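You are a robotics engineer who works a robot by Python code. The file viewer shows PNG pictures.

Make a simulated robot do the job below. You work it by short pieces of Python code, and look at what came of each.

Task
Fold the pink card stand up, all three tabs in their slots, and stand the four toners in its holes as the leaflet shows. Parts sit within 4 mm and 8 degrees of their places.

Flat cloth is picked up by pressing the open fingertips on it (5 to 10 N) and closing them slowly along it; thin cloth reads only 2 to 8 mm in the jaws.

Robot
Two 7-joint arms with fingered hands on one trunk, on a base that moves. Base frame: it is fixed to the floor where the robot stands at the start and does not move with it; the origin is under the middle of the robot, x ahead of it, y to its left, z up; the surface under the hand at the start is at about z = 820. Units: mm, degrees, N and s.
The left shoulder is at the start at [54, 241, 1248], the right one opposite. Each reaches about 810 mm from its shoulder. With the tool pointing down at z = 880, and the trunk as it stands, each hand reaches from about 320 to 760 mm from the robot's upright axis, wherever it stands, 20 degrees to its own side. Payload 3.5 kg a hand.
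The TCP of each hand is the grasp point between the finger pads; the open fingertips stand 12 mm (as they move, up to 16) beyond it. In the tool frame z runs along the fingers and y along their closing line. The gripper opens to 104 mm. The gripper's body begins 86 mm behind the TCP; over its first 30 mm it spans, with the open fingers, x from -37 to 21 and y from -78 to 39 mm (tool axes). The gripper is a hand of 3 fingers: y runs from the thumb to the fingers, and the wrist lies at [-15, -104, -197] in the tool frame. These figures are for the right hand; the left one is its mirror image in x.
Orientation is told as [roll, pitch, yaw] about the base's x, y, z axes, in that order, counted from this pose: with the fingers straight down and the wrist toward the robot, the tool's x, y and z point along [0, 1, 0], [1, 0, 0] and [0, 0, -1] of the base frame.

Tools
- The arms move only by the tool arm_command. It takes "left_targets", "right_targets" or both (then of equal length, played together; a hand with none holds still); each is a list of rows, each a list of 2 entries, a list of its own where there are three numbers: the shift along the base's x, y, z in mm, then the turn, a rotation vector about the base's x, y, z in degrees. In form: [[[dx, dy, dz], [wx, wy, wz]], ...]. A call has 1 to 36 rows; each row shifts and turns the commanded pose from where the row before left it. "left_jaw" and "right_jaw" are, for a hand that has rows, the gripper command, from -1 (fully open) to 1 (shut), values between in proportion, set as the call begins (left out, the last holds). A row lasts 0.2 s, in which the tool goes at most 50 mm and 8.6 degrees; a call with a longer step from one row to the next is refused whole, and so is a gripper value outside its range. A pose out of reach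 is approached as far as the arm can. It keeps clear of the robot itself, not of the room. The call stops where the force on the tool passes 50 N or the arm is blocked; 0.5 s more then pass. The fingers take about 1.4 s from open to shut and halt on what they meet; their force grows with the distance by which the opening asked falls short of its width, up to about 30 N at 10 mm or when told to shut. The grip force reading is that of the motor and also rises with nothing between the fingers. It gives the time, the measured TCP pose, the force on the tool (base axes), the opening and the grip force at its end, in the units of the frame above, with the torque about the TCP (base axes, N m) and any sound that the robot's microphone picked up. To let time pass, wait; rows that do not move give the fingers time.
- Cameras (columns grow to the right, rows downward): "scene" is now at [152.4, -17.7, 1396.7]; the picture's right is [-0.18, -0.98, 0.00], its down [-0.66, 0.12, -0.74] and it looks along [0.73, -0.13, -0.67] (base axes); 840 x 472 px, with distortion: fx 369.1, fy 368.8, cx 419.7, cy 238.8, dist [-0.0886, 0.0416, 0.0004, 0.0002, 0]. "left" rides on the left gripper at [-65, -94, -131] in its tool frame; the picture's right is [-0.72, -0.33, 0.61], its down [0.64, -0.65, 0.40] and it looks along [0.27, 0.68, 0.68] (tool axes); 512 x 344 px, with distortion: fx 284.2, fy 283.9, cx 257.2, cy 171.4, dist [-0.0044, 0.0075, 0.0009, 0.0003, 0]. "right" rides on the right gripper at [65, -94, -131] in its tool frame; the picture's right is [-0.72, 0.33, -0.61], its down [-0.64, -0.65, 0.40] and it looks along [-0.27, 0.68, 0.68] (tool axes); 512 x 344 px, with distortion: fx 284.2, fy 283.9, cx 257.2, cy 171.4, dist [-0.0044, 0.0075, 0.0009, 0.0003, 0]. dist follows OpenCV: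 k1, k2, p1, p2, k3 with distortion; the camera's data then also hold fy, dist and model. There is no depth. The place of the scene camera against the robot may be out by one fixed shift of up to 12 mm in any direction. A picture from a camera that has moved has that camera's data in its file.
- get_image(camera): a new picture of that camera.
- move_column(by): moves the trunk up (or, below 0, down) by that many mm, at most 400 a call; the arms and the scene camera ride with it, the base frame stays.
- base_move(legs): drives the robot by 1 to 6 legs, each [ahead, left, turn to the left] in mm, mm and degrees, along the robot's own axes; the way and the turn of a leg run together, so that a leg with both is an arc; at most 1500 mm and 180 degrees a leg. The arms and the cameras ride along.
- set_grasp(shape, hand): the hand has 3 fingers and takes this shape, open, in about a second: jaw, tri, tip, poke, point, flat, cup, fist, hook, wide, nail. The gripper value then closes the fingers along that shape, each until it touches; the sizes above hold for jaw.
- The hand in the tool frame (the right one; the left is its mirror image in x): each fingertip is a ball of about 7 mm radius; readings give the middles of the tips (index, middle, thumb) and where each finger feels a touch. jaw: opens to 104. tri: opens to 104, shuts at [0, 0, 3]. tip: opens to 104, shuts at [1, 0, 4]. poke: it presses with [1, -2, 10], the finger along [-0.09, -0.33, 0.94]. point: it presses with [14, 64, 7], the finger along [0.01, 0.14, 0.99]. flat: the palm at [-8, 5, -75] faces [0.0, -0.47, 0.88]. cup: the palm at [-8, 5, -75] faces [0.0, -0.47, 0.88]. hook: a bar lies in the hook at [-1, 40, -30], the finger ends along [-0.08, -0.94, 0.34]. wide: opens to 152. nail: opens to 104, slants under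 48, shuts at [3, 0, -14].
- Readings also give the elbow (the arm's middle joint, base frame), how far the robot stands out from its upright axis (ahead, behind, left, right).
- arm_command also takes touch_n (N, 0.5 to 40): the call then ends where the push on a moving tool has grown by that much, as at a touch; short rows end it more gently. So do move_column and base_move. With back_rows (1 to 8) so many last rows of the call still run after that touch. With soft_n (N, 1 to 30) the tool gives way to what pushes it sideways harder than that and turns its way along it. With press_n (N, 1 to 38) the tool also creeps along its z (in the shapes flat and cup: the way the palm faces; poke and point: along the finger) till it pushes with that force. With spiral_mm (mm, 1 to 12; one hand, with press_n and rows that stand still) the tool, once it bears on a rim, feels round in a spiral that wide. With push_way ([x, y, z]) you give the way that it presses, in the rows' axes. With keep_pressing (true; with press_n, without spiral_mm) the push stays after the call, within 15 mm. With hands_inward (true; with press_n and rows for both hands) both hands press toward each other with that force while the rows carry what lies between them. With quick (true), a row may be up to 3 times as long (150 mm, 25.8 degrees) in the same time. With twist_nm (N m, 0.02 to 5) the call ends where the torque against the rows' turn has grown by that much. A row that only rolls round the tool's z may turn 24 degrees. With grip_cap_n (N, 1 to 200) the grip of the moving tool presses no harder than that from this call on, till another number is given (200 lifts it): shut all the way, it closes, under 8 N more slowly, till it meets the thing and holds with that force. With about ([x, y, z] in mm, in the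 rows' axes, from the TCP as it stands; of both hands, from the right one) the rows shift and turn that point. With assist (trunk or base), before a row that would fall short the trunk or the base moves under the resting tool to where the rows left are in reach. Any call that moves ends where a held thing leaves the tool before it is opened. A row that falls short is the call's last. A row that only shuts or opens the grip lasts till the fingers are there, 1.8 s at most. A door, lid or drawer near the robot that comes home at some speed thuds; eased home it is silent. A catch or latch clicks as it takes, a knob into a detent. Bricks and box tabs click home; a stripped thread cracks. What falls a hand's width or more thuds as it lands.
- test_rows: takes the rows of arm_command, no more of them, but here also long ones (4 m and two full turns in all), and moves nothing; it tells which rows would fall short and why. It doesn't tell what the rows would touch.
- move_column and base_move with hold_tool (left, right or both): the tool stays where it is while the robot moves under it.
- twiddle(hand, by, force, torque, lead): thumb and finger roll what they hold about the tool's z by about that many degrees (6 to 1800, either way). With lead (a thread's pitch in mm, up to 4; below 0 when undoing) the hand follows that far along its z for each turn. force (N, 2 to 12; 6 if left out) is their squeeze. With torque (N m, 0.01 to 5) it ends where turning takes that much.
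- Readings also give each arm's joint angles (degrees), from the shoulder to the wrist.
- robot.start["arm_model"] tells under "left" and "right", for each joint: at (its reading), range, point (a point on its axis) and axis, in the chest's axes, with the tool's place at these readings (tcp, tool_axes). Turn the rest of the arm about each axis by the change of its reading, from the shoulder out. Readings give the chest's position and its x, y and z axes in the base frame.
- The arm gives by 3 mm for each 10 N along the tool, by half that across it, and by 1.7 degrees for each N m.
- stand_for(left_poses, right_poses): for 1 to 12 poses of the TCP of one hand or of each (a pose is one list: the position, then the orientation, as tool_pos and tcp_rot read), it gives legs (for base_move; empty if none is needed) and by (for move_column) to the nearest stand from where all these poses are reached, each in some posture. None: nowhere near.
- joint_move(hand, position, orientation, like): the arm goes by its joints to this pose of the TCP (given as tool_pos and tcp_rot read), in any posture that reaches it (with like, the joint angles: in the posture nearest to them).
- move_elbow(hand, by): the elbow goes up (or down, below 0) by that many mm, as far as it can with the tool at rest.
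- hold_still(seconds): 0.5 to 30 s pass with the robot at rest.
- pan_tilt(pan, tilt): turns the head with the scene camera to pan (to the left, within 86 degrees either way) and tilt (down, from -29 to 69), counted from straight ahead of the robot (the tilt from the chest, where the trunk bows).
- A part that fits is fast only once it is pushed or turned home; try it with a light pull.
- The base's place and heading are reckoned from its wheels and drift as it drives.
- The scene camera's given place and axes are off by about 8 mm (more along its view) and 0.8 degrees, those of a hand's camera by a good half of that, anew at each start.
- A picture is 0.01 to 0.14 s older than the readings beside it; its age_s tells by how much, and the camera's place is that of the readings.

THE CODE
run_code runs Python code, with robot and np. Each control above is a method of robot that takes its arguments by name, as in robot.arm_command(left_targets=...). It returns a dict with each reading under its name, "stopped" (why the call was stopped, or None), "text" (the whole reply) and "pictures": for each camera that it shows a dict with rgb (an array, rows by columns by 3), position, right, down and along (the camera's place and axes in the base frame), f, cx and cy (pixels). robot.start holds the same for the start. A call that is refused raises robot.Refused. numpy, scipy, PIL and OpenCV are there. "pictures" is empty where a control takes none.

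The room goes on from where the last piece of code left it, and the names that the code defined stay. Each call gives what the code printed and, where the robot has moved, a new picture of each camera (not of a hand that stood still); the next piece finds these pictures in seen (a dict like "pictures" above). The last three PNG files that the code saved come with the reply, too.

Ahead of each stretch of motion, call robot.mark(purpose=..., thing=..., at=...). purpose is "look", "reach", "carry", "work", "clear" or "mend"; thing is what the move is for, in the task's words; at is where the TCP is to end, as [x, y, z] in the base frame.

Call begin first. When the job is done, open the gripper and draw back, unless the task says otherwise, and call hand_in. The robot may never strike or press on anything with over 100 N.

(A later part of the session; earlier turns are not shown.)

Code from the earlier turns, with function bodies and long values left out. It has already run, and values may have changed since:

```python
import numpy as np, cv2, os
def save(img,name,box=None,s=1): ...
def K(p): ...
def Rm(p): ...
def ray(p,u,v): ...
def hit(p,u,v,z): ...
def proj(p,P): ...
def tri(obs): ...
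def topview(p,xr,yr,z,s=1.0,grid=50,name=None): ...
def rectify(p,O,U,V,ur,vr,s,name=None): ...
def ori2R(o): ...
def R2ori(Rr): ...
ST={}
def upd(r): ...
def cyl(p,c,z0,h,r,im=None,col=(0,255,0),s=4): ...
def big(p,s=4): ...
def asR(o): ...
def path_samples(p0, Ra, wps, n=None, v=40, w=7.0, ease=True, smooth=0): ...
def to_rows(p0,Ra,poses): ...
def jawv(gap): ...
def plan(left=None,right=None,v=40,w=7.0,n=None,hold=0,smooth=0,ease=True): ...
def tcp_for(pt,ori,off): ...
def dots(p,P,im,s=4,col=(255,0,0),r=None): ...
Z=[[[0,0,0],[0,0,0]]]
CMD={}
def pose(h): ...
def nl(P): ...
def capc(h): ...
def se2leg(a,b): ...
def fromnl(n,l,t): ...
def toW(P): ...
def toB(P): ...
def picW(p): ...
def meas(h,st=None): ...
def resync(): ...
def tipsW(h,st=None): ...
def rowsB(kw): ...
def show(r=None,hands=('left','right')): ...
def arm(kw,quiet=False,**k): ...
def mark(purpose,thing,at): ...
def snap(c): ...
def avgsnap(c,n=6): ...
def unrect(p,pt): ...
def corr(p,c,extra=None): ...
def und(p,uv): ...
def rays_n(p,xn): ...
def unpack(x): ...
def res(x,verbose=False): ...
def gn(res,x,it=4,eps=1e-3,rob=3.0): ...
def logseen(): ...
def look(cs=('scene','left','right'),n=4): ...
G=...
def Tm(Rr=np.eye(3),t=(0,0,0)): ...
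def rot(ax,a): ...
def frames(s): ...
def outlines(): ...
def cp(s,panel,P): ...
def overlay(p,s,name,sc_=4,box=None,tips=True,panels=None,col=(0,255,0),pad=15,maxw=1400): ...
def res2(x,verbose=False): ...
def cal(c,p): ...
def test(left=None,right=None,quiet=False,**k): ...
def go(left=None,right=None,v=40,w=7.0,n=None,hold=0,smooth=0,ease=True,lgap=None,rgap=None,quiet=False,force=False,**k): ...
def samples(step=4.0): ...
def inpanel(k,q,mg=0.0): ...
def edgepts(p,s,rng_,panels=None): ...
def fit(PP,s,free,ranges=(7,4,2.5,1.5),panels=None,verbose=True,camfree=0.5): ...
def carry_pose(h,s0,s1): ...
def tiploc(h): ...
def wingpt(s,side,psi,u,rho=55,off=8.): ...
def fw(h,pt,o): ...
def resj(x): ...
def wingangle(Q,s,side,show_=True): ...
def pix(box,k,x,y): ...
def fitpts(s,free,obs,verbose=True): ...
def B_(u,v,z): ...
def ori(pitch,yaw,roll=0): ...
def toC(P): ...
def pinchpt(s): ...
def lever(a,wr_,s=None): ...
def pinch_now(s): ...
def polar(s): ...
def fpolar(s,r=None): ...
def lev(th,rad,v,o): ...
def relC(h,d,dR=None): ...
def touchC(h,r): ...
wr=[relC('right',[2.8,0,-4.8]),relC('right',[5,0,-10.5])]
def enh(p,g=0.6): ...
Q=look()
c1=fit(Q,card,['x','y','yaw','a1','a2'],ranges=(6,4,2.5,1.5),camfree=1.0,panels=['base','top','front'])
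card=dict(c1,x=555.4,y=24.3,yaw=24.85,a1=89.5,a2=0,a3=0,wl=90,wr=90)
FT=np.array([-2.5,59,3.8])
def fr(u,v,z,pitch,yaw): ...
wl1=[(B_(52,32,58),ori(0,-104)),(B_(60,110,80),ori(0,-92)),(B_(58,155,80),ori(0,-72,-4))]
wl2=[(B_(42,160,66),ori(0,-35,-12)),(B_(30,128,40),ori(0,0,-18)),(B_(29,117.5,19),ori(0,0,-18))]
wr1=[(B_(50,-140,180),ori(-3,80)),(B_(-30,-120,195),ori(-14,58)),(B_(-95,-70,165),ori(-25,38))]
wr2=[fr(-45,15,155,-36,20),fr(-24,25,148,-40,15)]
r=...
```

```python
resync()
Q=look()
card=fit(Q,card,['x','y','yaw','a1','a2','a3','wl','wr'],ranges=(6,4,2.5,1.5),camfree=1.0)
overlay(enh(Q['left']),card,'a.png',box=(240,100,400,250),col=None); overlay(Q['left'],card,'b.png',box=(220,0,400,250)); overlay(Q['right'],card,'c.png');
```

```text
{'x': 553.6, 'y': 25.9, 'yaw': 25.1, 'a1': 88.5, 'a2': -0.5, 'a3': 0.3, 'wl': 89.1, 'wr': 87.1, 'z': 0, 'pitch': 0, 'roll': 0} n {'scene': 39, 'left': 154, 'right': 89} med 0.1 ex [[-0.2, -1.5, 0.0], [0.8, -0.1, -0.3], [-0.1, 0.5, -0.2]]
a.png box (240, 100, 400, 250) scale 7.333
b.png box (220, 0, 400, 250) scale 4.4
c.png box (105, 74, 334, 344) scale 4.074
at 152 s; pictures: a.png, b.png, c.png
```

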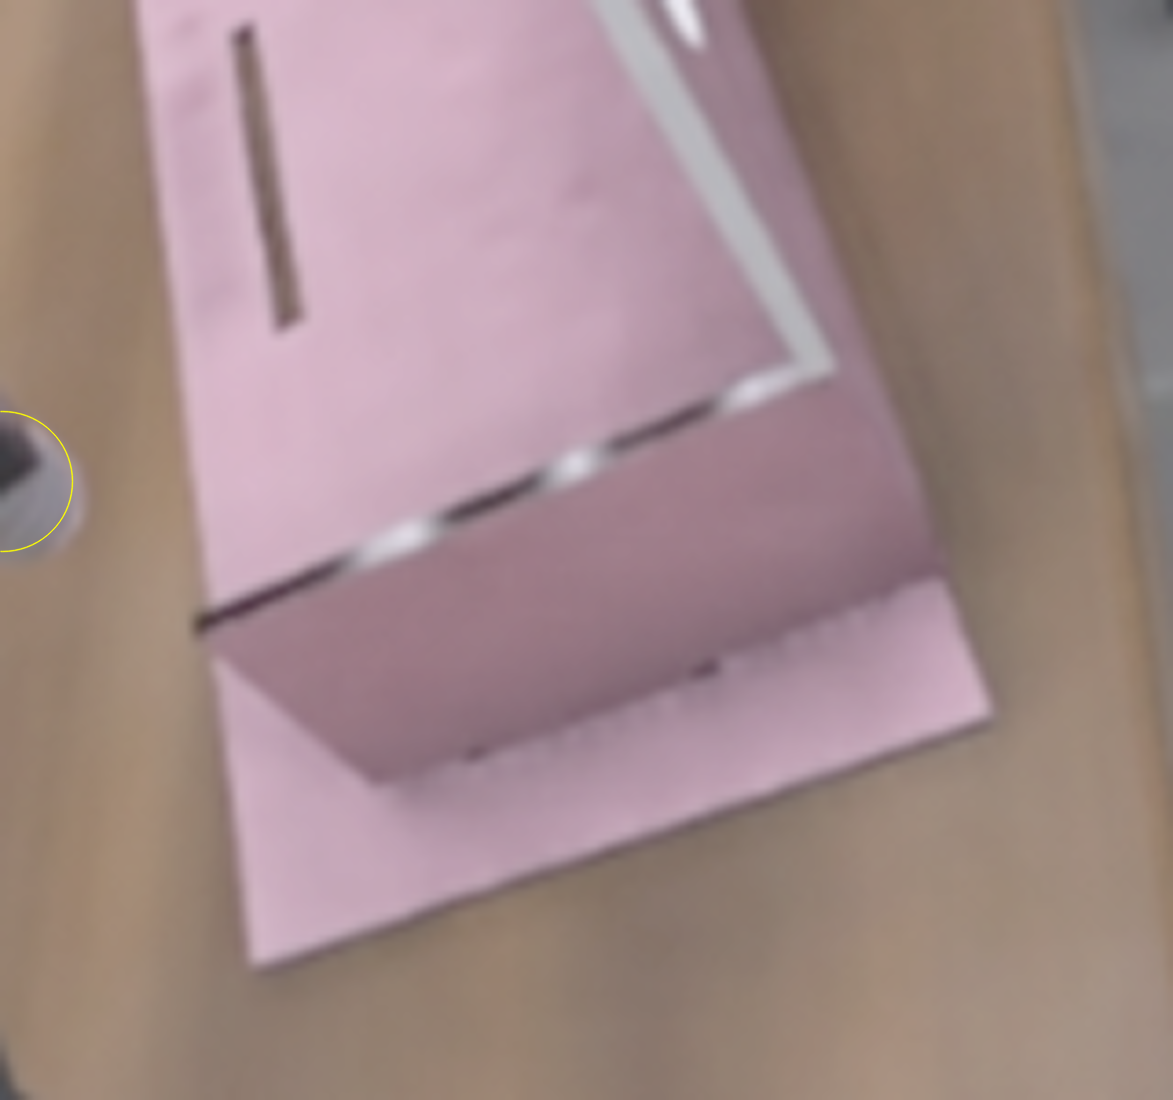

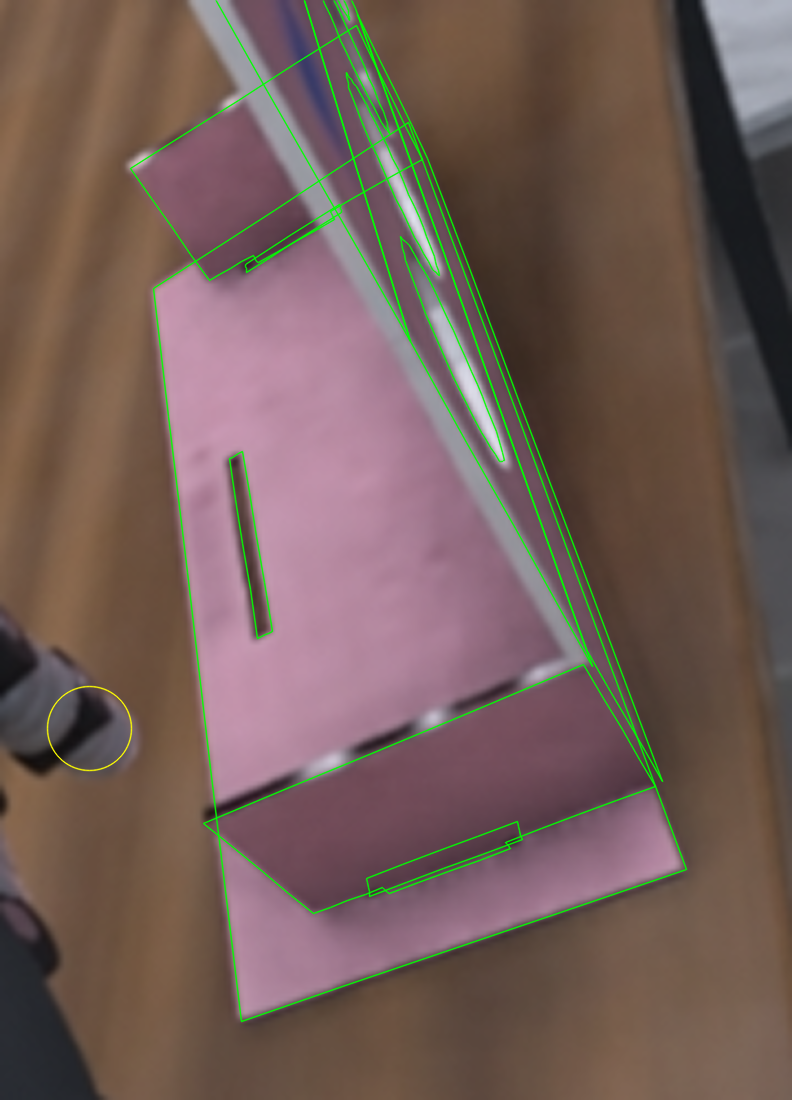

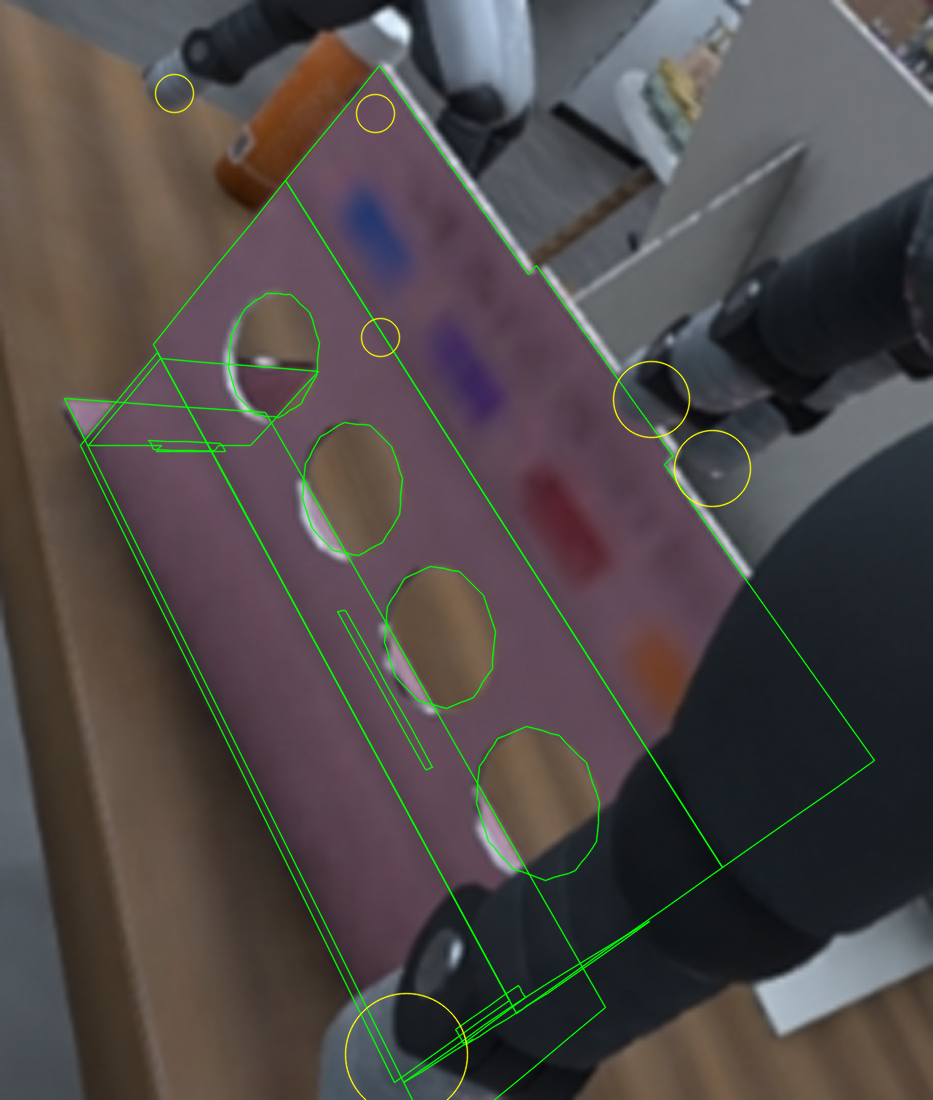

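```python
card.update(x=554.0,y=25.4,yaw=25.05,a1=88.8,a2=0,a3=0,wl=90,wr=90)
wl2=[(B_(42,160,66),ori(0,-35,-12)),(B_(30,130,42),ori(0,0,-18)),(B_(29,118.5,20),ori(0,0,-18))]
wr2=[fr(-45,15,158,-36,20),fr(-24,25,148,-40,15)]
mark('reach','left lip and lid of the card stand',wl2[-1][0])
r=go(wl2,wr2,v=30,smooth=1,lgap=0,grip_cap_n=20)
print(toC(tipsW('left')),toC(tipsW('right')))
Q=look(); overlay(Q['left'],card,'a.png',box=(170,130,400,344)); overlay(Q['scene'],card,'b.png',box=(270,250,500,400));
```

```text
t 155.4 stopped: None
left pos [530.2 146.9 842.1] rot [-18.2   0.1  24.7] F [-0.59  0.11 -0.2 ] T [ 0.01  0.03 -0.01] gap 60.2 grip 0.1 
   tipsW [[568.1, 163.3, 838.0], [517.5, 166.6, 883.7], [502.5, 133.6, 839.3]] q [72.3, 40.6, -103.3, 112.3, 17.9, -62.7, 115.4]
right pos [483.1   8.2 936.3] rot [ -0.2 -40.   40.1] F [0.37 0.85 0.1 ] T [-0.03  0.03 -0.03] gap 98.1 grip 0.1 
   tipsW [[513.6, 41.0, 967.6], [526.4, 31.0, 971.8], [449.6, -20.2, 897.3]] q [19.6, 32.8, -63.6, 130.6, -32.8, -51.8, 59.3]
[[ 71.2 118.9  13.9]
 [ 26.7 143.3  59.6]
 [ -0.8 119.9  15.2]] [[ -30.    31.2  143.5]
 [ -22.6   16.7  147.7]
 [-113.9    2.9   73.2]]
a.png box (170, 130, 400, 344) scale 5.14
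b.png box (270, 250, 500, 400) scale 6.087
at 156 s; pictures: scene, right, left, a.png, b.png
```

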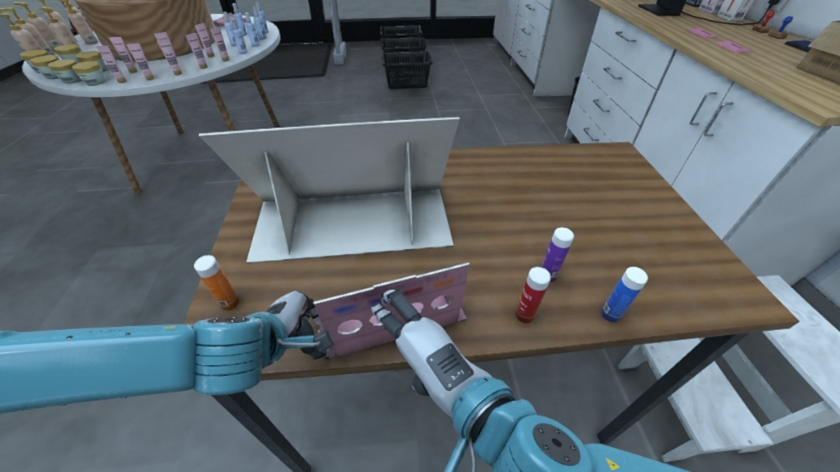

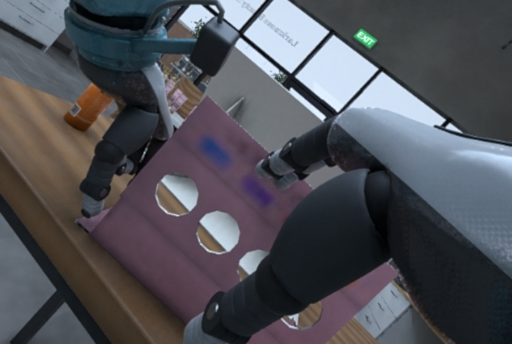

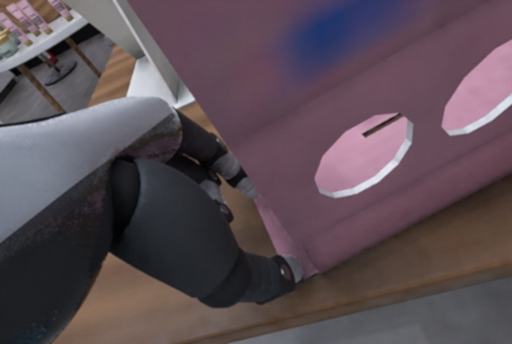

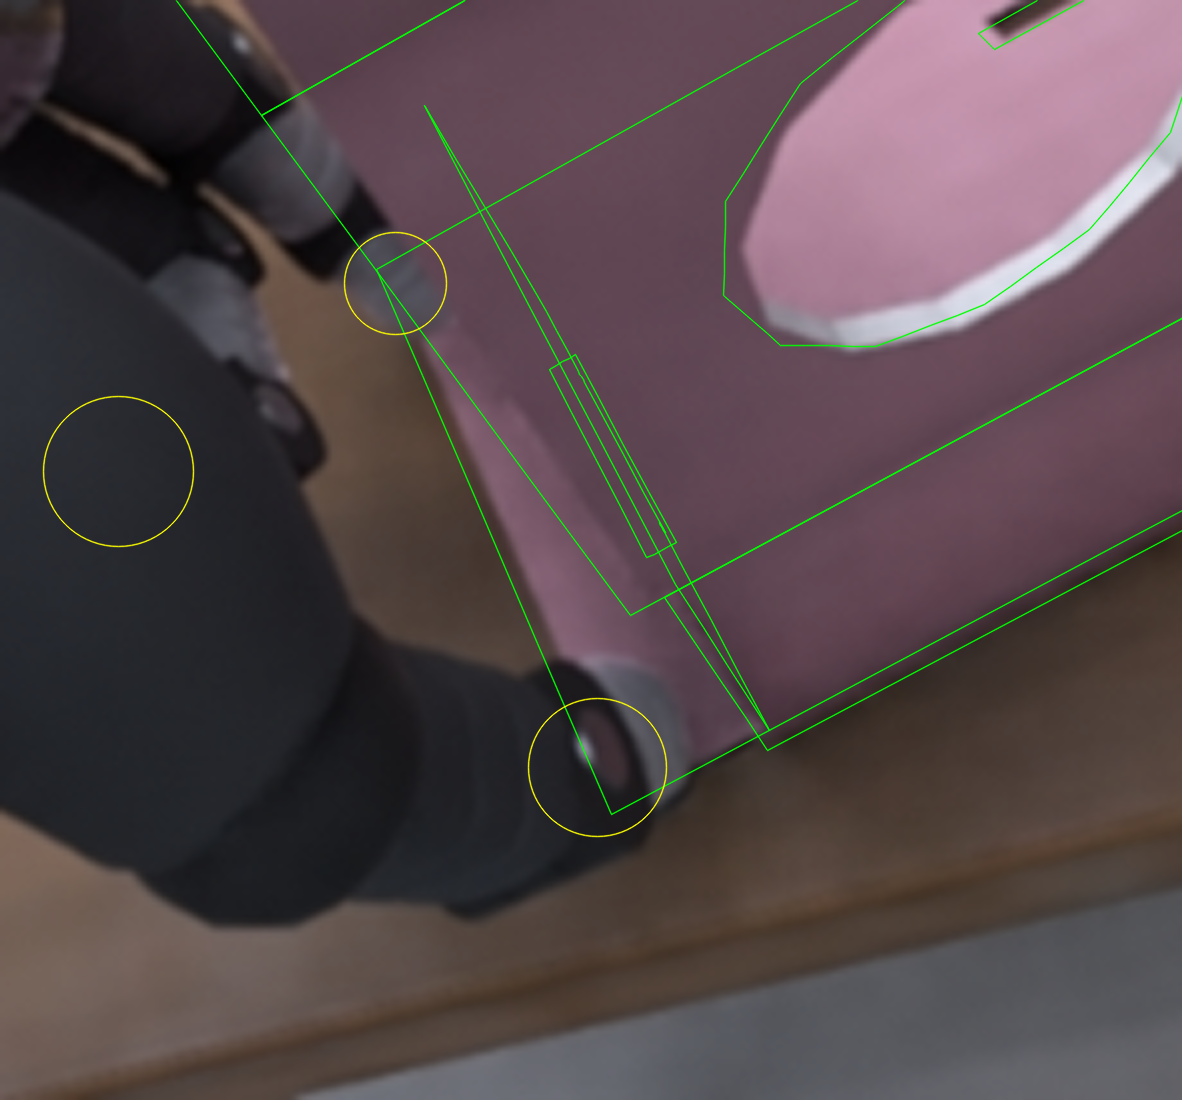

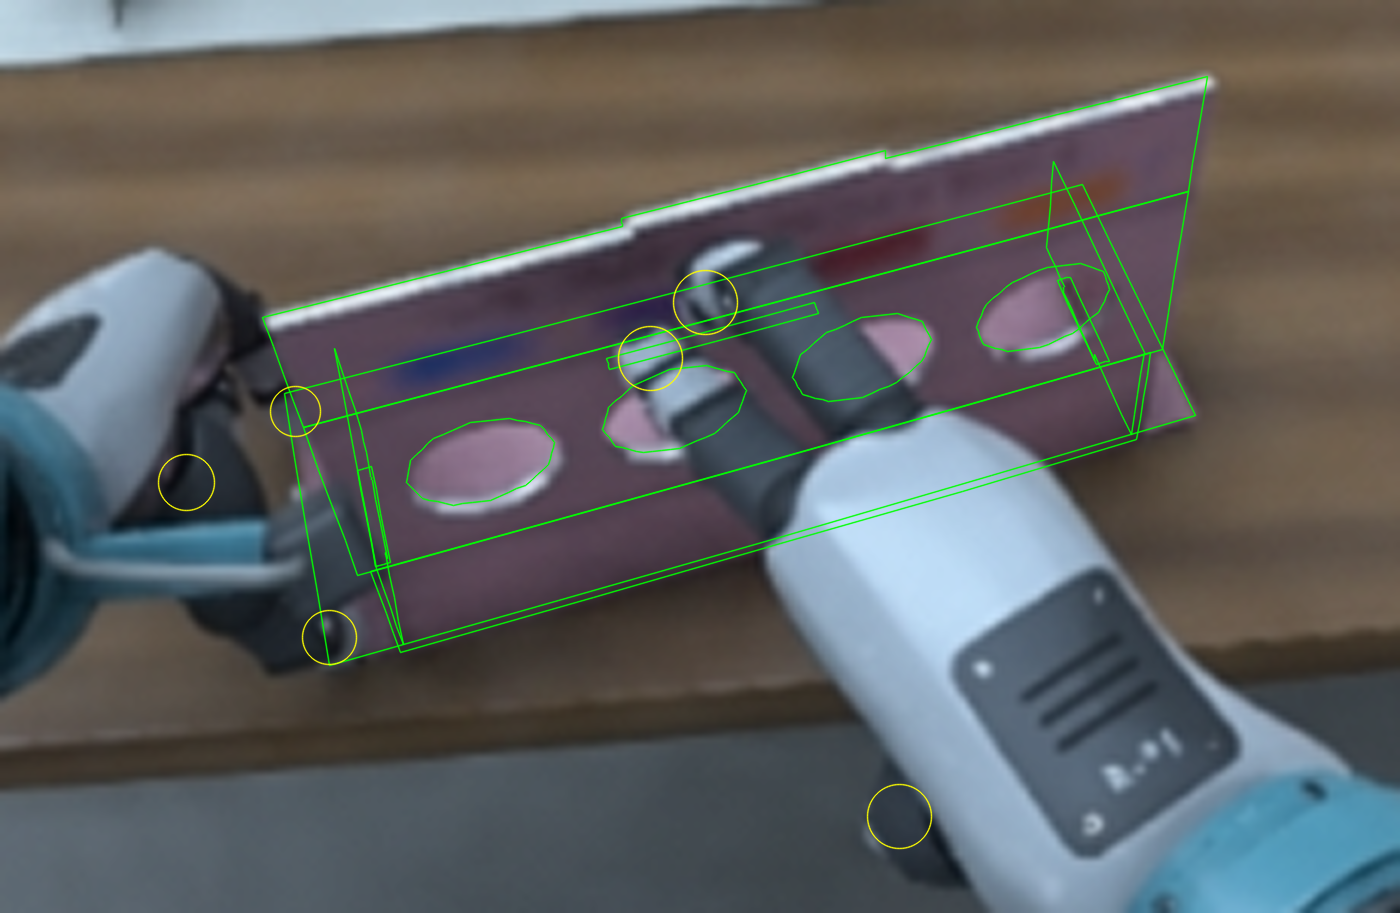

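```python
card.update(x=554.3,y=24.5)
r=arm(dict(left_targets=Z,left_jaw=1),grip_cap_n=20); print(toC(tipsW('left')))
```

```text
t 158.1 stopped: None
left pos [530.2 146.9 842.1] rot [-18.2   0.1  24.7] F [-0.2  -0.19  0.  ] T [-0.03 -0.01  0.  ] gap 0.0 grip 20.3 
   tipsW [[535.1, 146.9, 838.6], [517.8, 168.9, 888.4], [524.9, 144.1, 838.1]] q [72.3, 40.6, -103.3, 112.3, 17.9, -62.7, 115.4]
[[ 34.5 119.   14.5]
 [ 28.  146.3  64.3]
 [ 24.  120.8  14. ]]
at 158 s; pictures: scene, left
```

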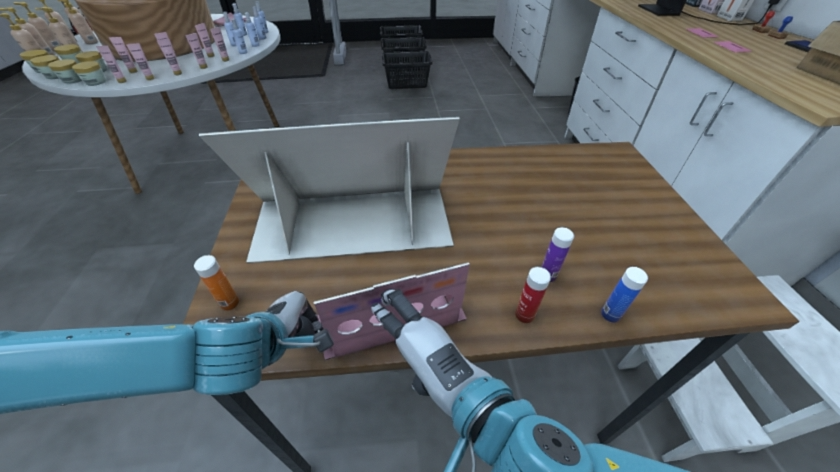

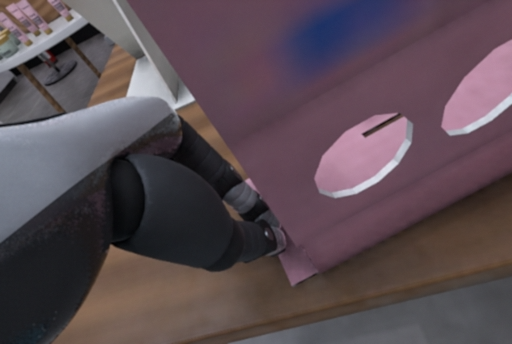

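```python
wl=[relC('left',[0,-4.2,-3]),relC('left',[0,-4.2,-7.5])]
mark('work','left lip of the card stand',wl[-1][0])
r=go(wl,None,n=3,hold=5,press_n=20,push_way=[0,0,-1],keep_pressing=True)
print(toC(tipsW('left')),touchC('left',r))
Q=look(); c1=fit(Q,card,['x','y','yaw','a1'],ranges=(4,2.5,1.5),camfree=1.0,panels=['base','top','front'])
overlay(enh(Q['left']),card,'a.png',box=(200,160,360,320),col=None); overlay(enh(Q['right']),card,'b.png',box=(50,80,220,250));
```

```text
t 160.4 stopped: None
left pos [532.5 144.  835.4] rot [-18.3  -0.1  24.7] F [-5.67  2.91 21.09] T [0.08 0.25 0.03] gap 0.0 grip 19.9 
   tipsW [[537.8, 142.1, 832.7], [519.4, 166.3, 885.4], [529.0, 145.8, 832.2]] q [70.8, 39.5, -102.8, 110.2, 16.9, -62.0, 115.3]
   touchW [None, None, [527.1, 145.4, 825.5]]
[[ 34.8 113.6   8.6]
 [ 28.4 143.2  61.3]
 [ 28.5 120.6   8.1]] [None, None, [26.6, 121.0, 1.4]]
{'x': 551.5, 'y': 22.5, 'yaw': 25.7, 'a1': 88.2, 'a2': 0, 'a3': 0, 'wl': 90, 'wr': 90, 'z': 0, 'pitch': 0, 'roll': 0} n {'scene': 42, 'left': 2, 'right': 44} med 0.15 ex [[0.1, -0.4, -0.1], [-0.0, 0.0, -0.0], [-0.0, 0.3, 0.5]]
a.png box (200, 160, 360, 320) scale 6.875
b.png box (50, 80, 220, 250) scale 6.471
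at 160 s; pictures: scene, left, a.png, b.png
```

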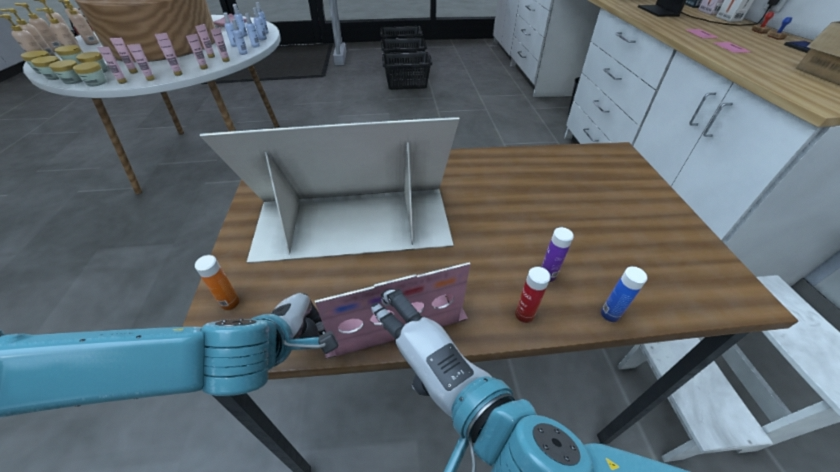

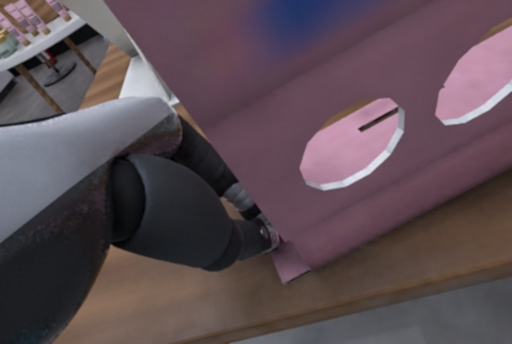

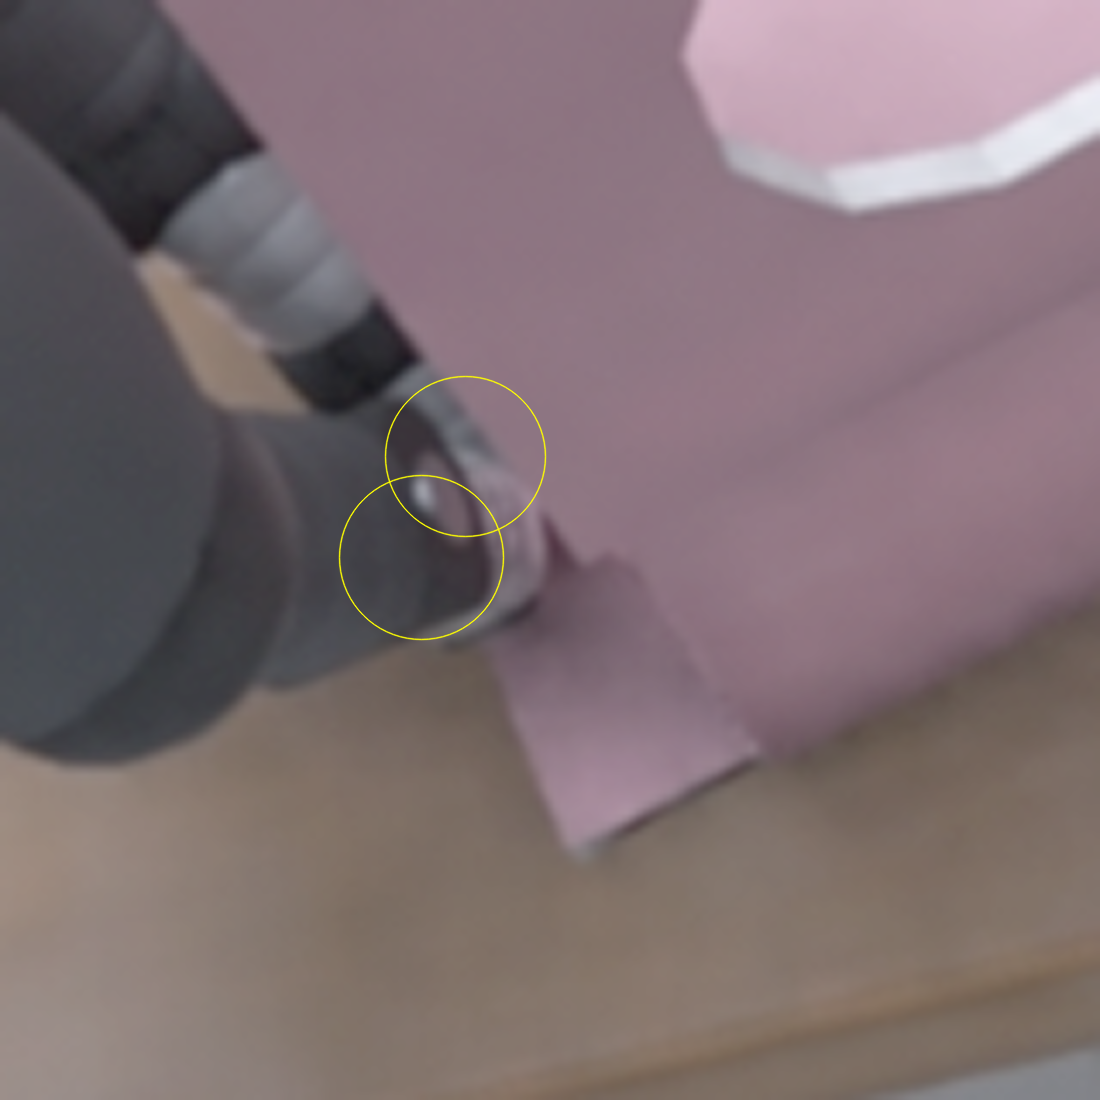

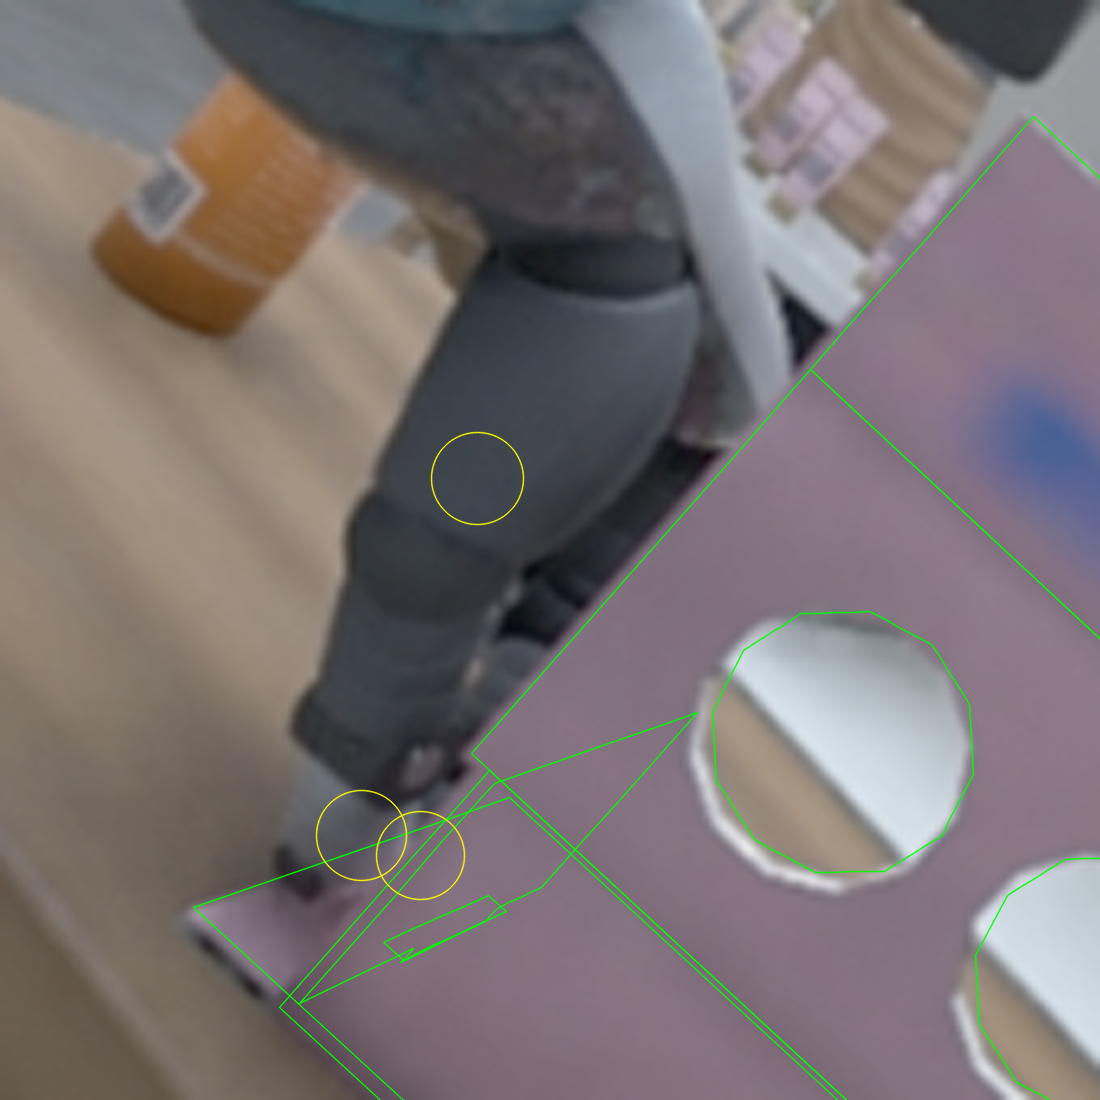

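```python
card.update(x=554.0,y=23.3,yaw=25.1)
FT=np.array(ST['right_fingertips'][:2]).mean(0); print(FT)
def lid(a2,a3,s,v,pitch,yaw,off=9.3):
    o=ori(pitch,yaw); return (tcp_for(cp(dict(card,a2=a2,a3=a3),'front',[-s,v,-off]),o,FT),o)
wr=[lid(a,0,31-3*a/50,25-10*a/50,-40+17*max(a,0)/50,15-6*max(a,0)/50) for a in(-3,8,19,30,40,50)]
mark('work','lid of the card stand',wr[-1][0])
r=go(None,wr,n=10,hold=2); show(None,['left'])
print(toC(tipsW('right')),touchC('right',r))
Q=look(); c1=fit(Q,dict(card,a2=47,a3=8),['x','y','yaw','a2','a3'],ranges=(10,7,4,2.5,1.5),camfree=1.0,panels=['base','top','front'])
overlay(Q['left'],c1,'a.png'); overlay(Q['right'],c1,'b.png'); overlay(Q['scene'],c1,'c.png');
```

```text
[-2.45 56.8   4.1 ]
t 163.2 stopped: None
right pos [560.5  34.9 923.7] rot [  0.1 -23.2  34.1] F [-3.03 -1.62  0.43] T [ 0.05 -0.13  0.02] gap 99.2 grip 0.0 
   tipsW [[602.9, 70.0, 944.0], [612.7, 57.7, 943.8], [516.4, 4.9, 899.1]] q [37.4, 21.6, -60.8, 115.5, -4.4, -67.1, 49.8]
   touchW [[608.7, 78.0, 943.4], None, None]
t 163.2 stopped: None
left pos [535.5 141.9 834.5] rot [-18.5  -0.6  24.8] F [ 0.98  0.83 19.2 ] T [0.1  0.08 0.  ] gap 0.0 grip 19.8 
   tipsW [[537.8, 139.1, 832.2], [521.8, 161.2, 876.8], [531.6, 146.8, 831.2]] q [70.4, 39.1, -102.7, 109.6, 16.0, -61.7, 115.6]
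[[ 64.1  21.6 119.9]
 [ 67.7   6.3 119.7]
 [-41.9  -0.7  75. ]] [[72.8, 26.3, 119.3], None, None]
{'x': 577.6, 'y': 31.3, 'yaw': 27.3, 'a1': 88.8, 'a2': 10.9, 'a3': 20.0, 'wl': 90, 'wr': 90, 'z': 0, 'pitch': 0, 'roll': 0} n {'scene': 23, 'left': 6, 'right': 5} med 0.28 ex [[-0.2, 0.2, -0.0], [0.2, -0.1, 0.1], [-0.0, -0.1, -0.4]]
a.png box (70, 0, 512, 273) scale 3.167
b.png box (30, 31, 433, 344) scale 3.474
c.png box (296, 218, 476, 362) scale 7.639
at 163 s; pictures: scene, right, a.png, b.png, c.png
```

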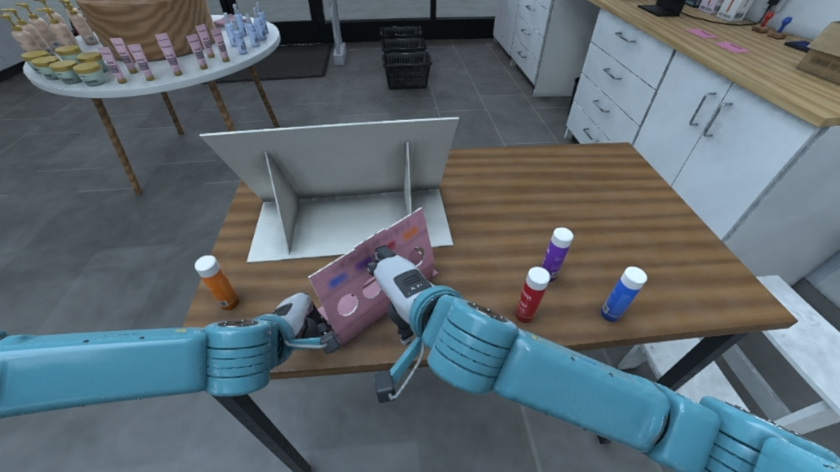

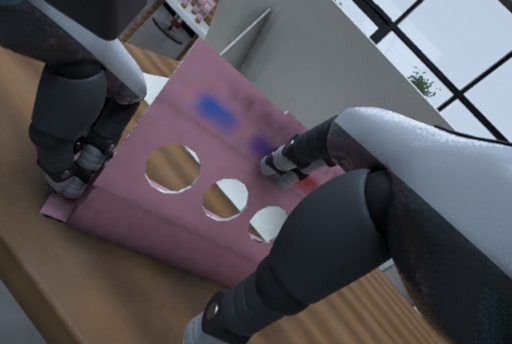

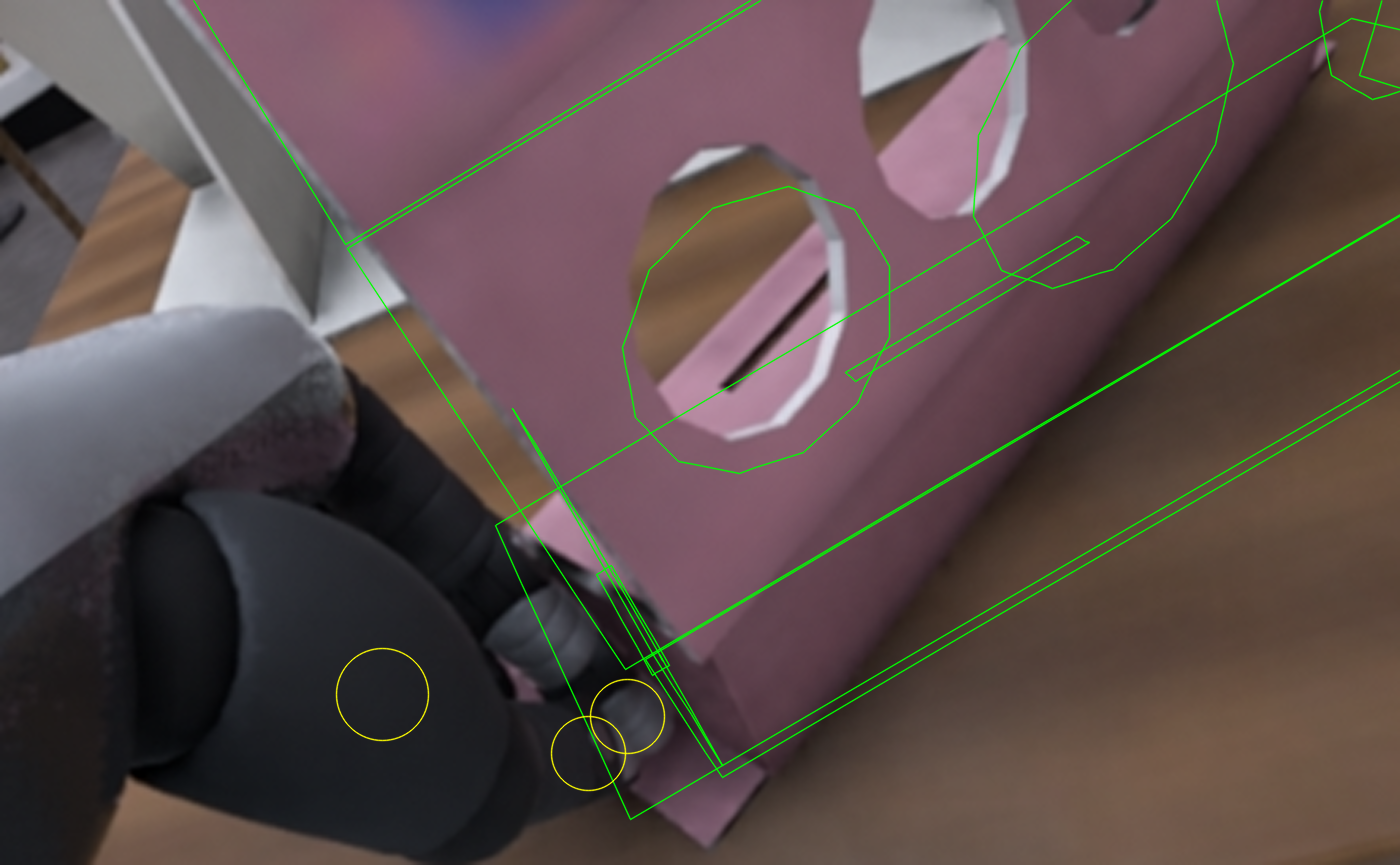

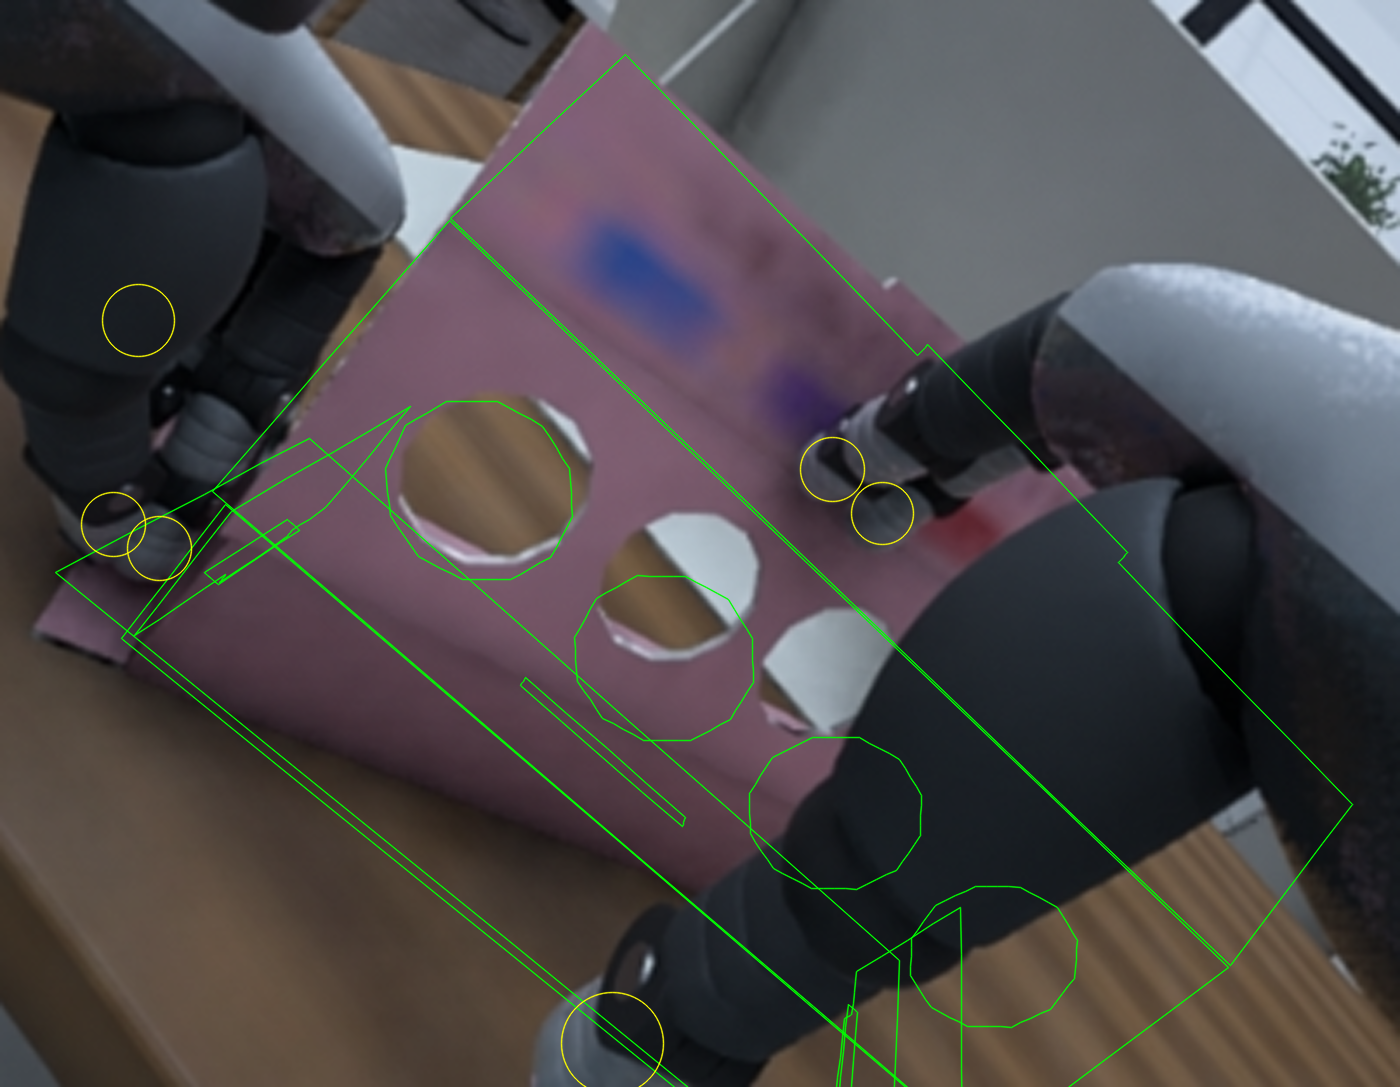

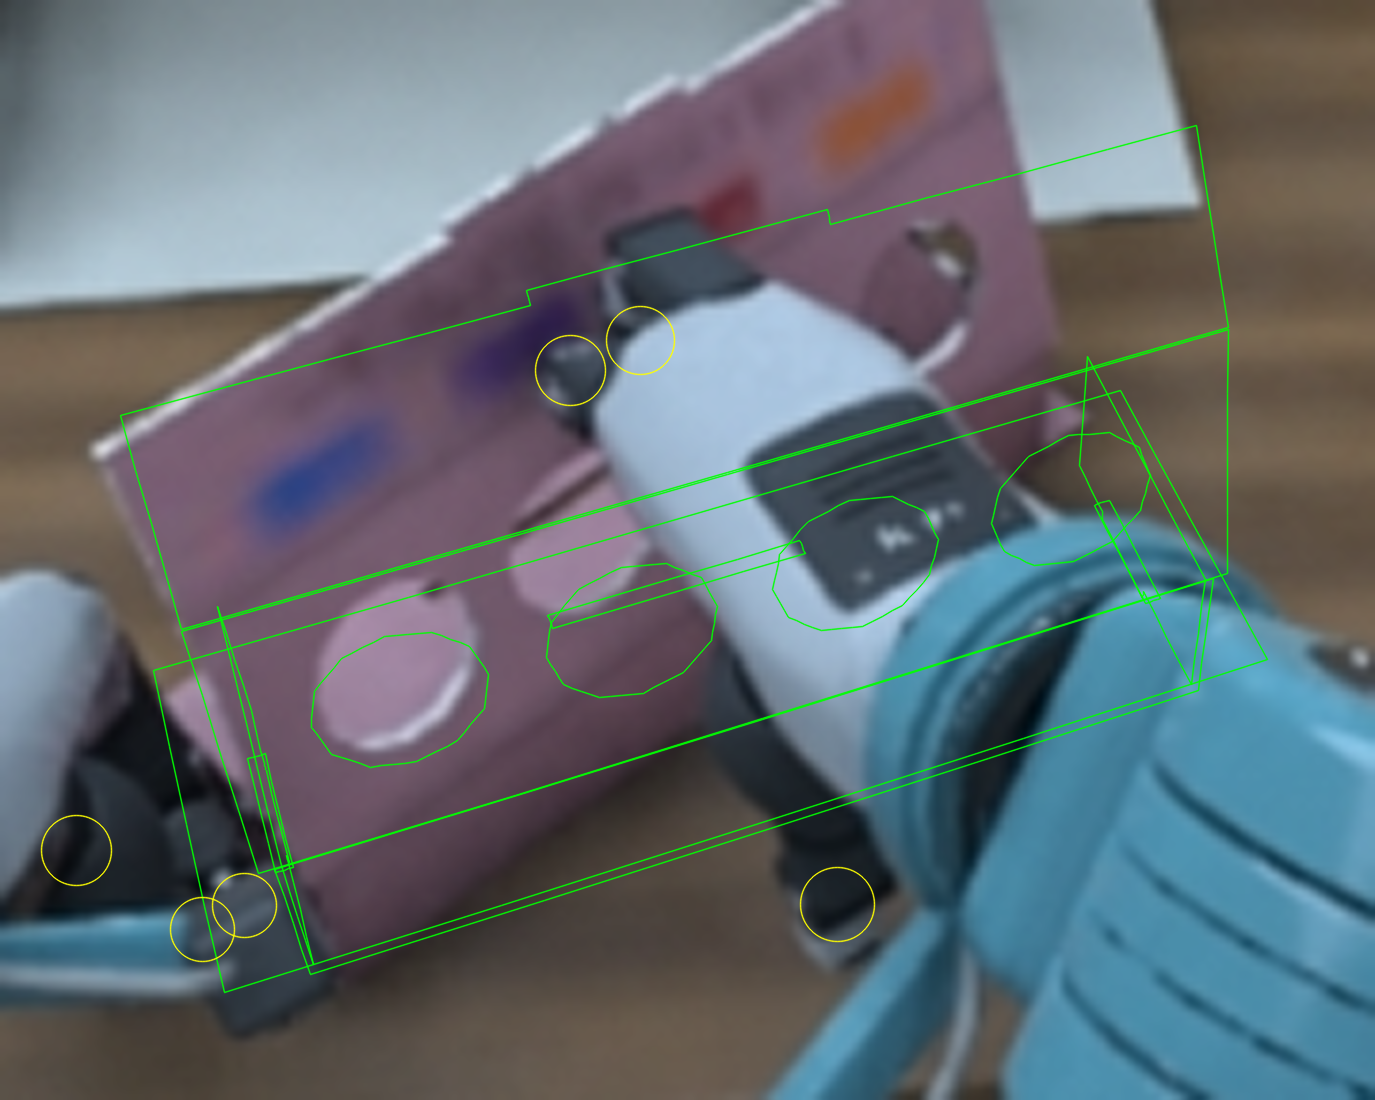

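```python
import inspect
print(card); print(G)
Q=look(['scene','left','right'])
from PIL import Image
for k in Q: Image.fromarray(Q[k]['rgb']).resize((Q[k]['rgb'].shape[1]*2,Q[k]['rgb'].shape[0]*2),Image.LANCZOS).save(f'/tmp/q_{k}.png')
```

```text
{'x': 554.0, 'y': 23.3, 'yaw': 25.1, 'a1': 88.8, 'a2': 0, 'a3': 0, 'wl': 90, 'wr': 90, 'z': 0, 'pitch': 0, 'roll': 0}
{'bw': 122.7, 'bd': 88.0, 'hw': 104.4, 'wall': 45.0, 'wing': 68.0, 'w0': 1.4, 'w1': 43.5, 't0': 28.0, 't1': 53.0, 'tab': 3.0, 'top': 70.0, 'tw': 107.7, 'front': 44.0, 'hu': 36.0, 'hr': 18.0, 'ftab': 30.0}
at 163 s; pictures: q_scene.png, q_left.png, q_right.png
```

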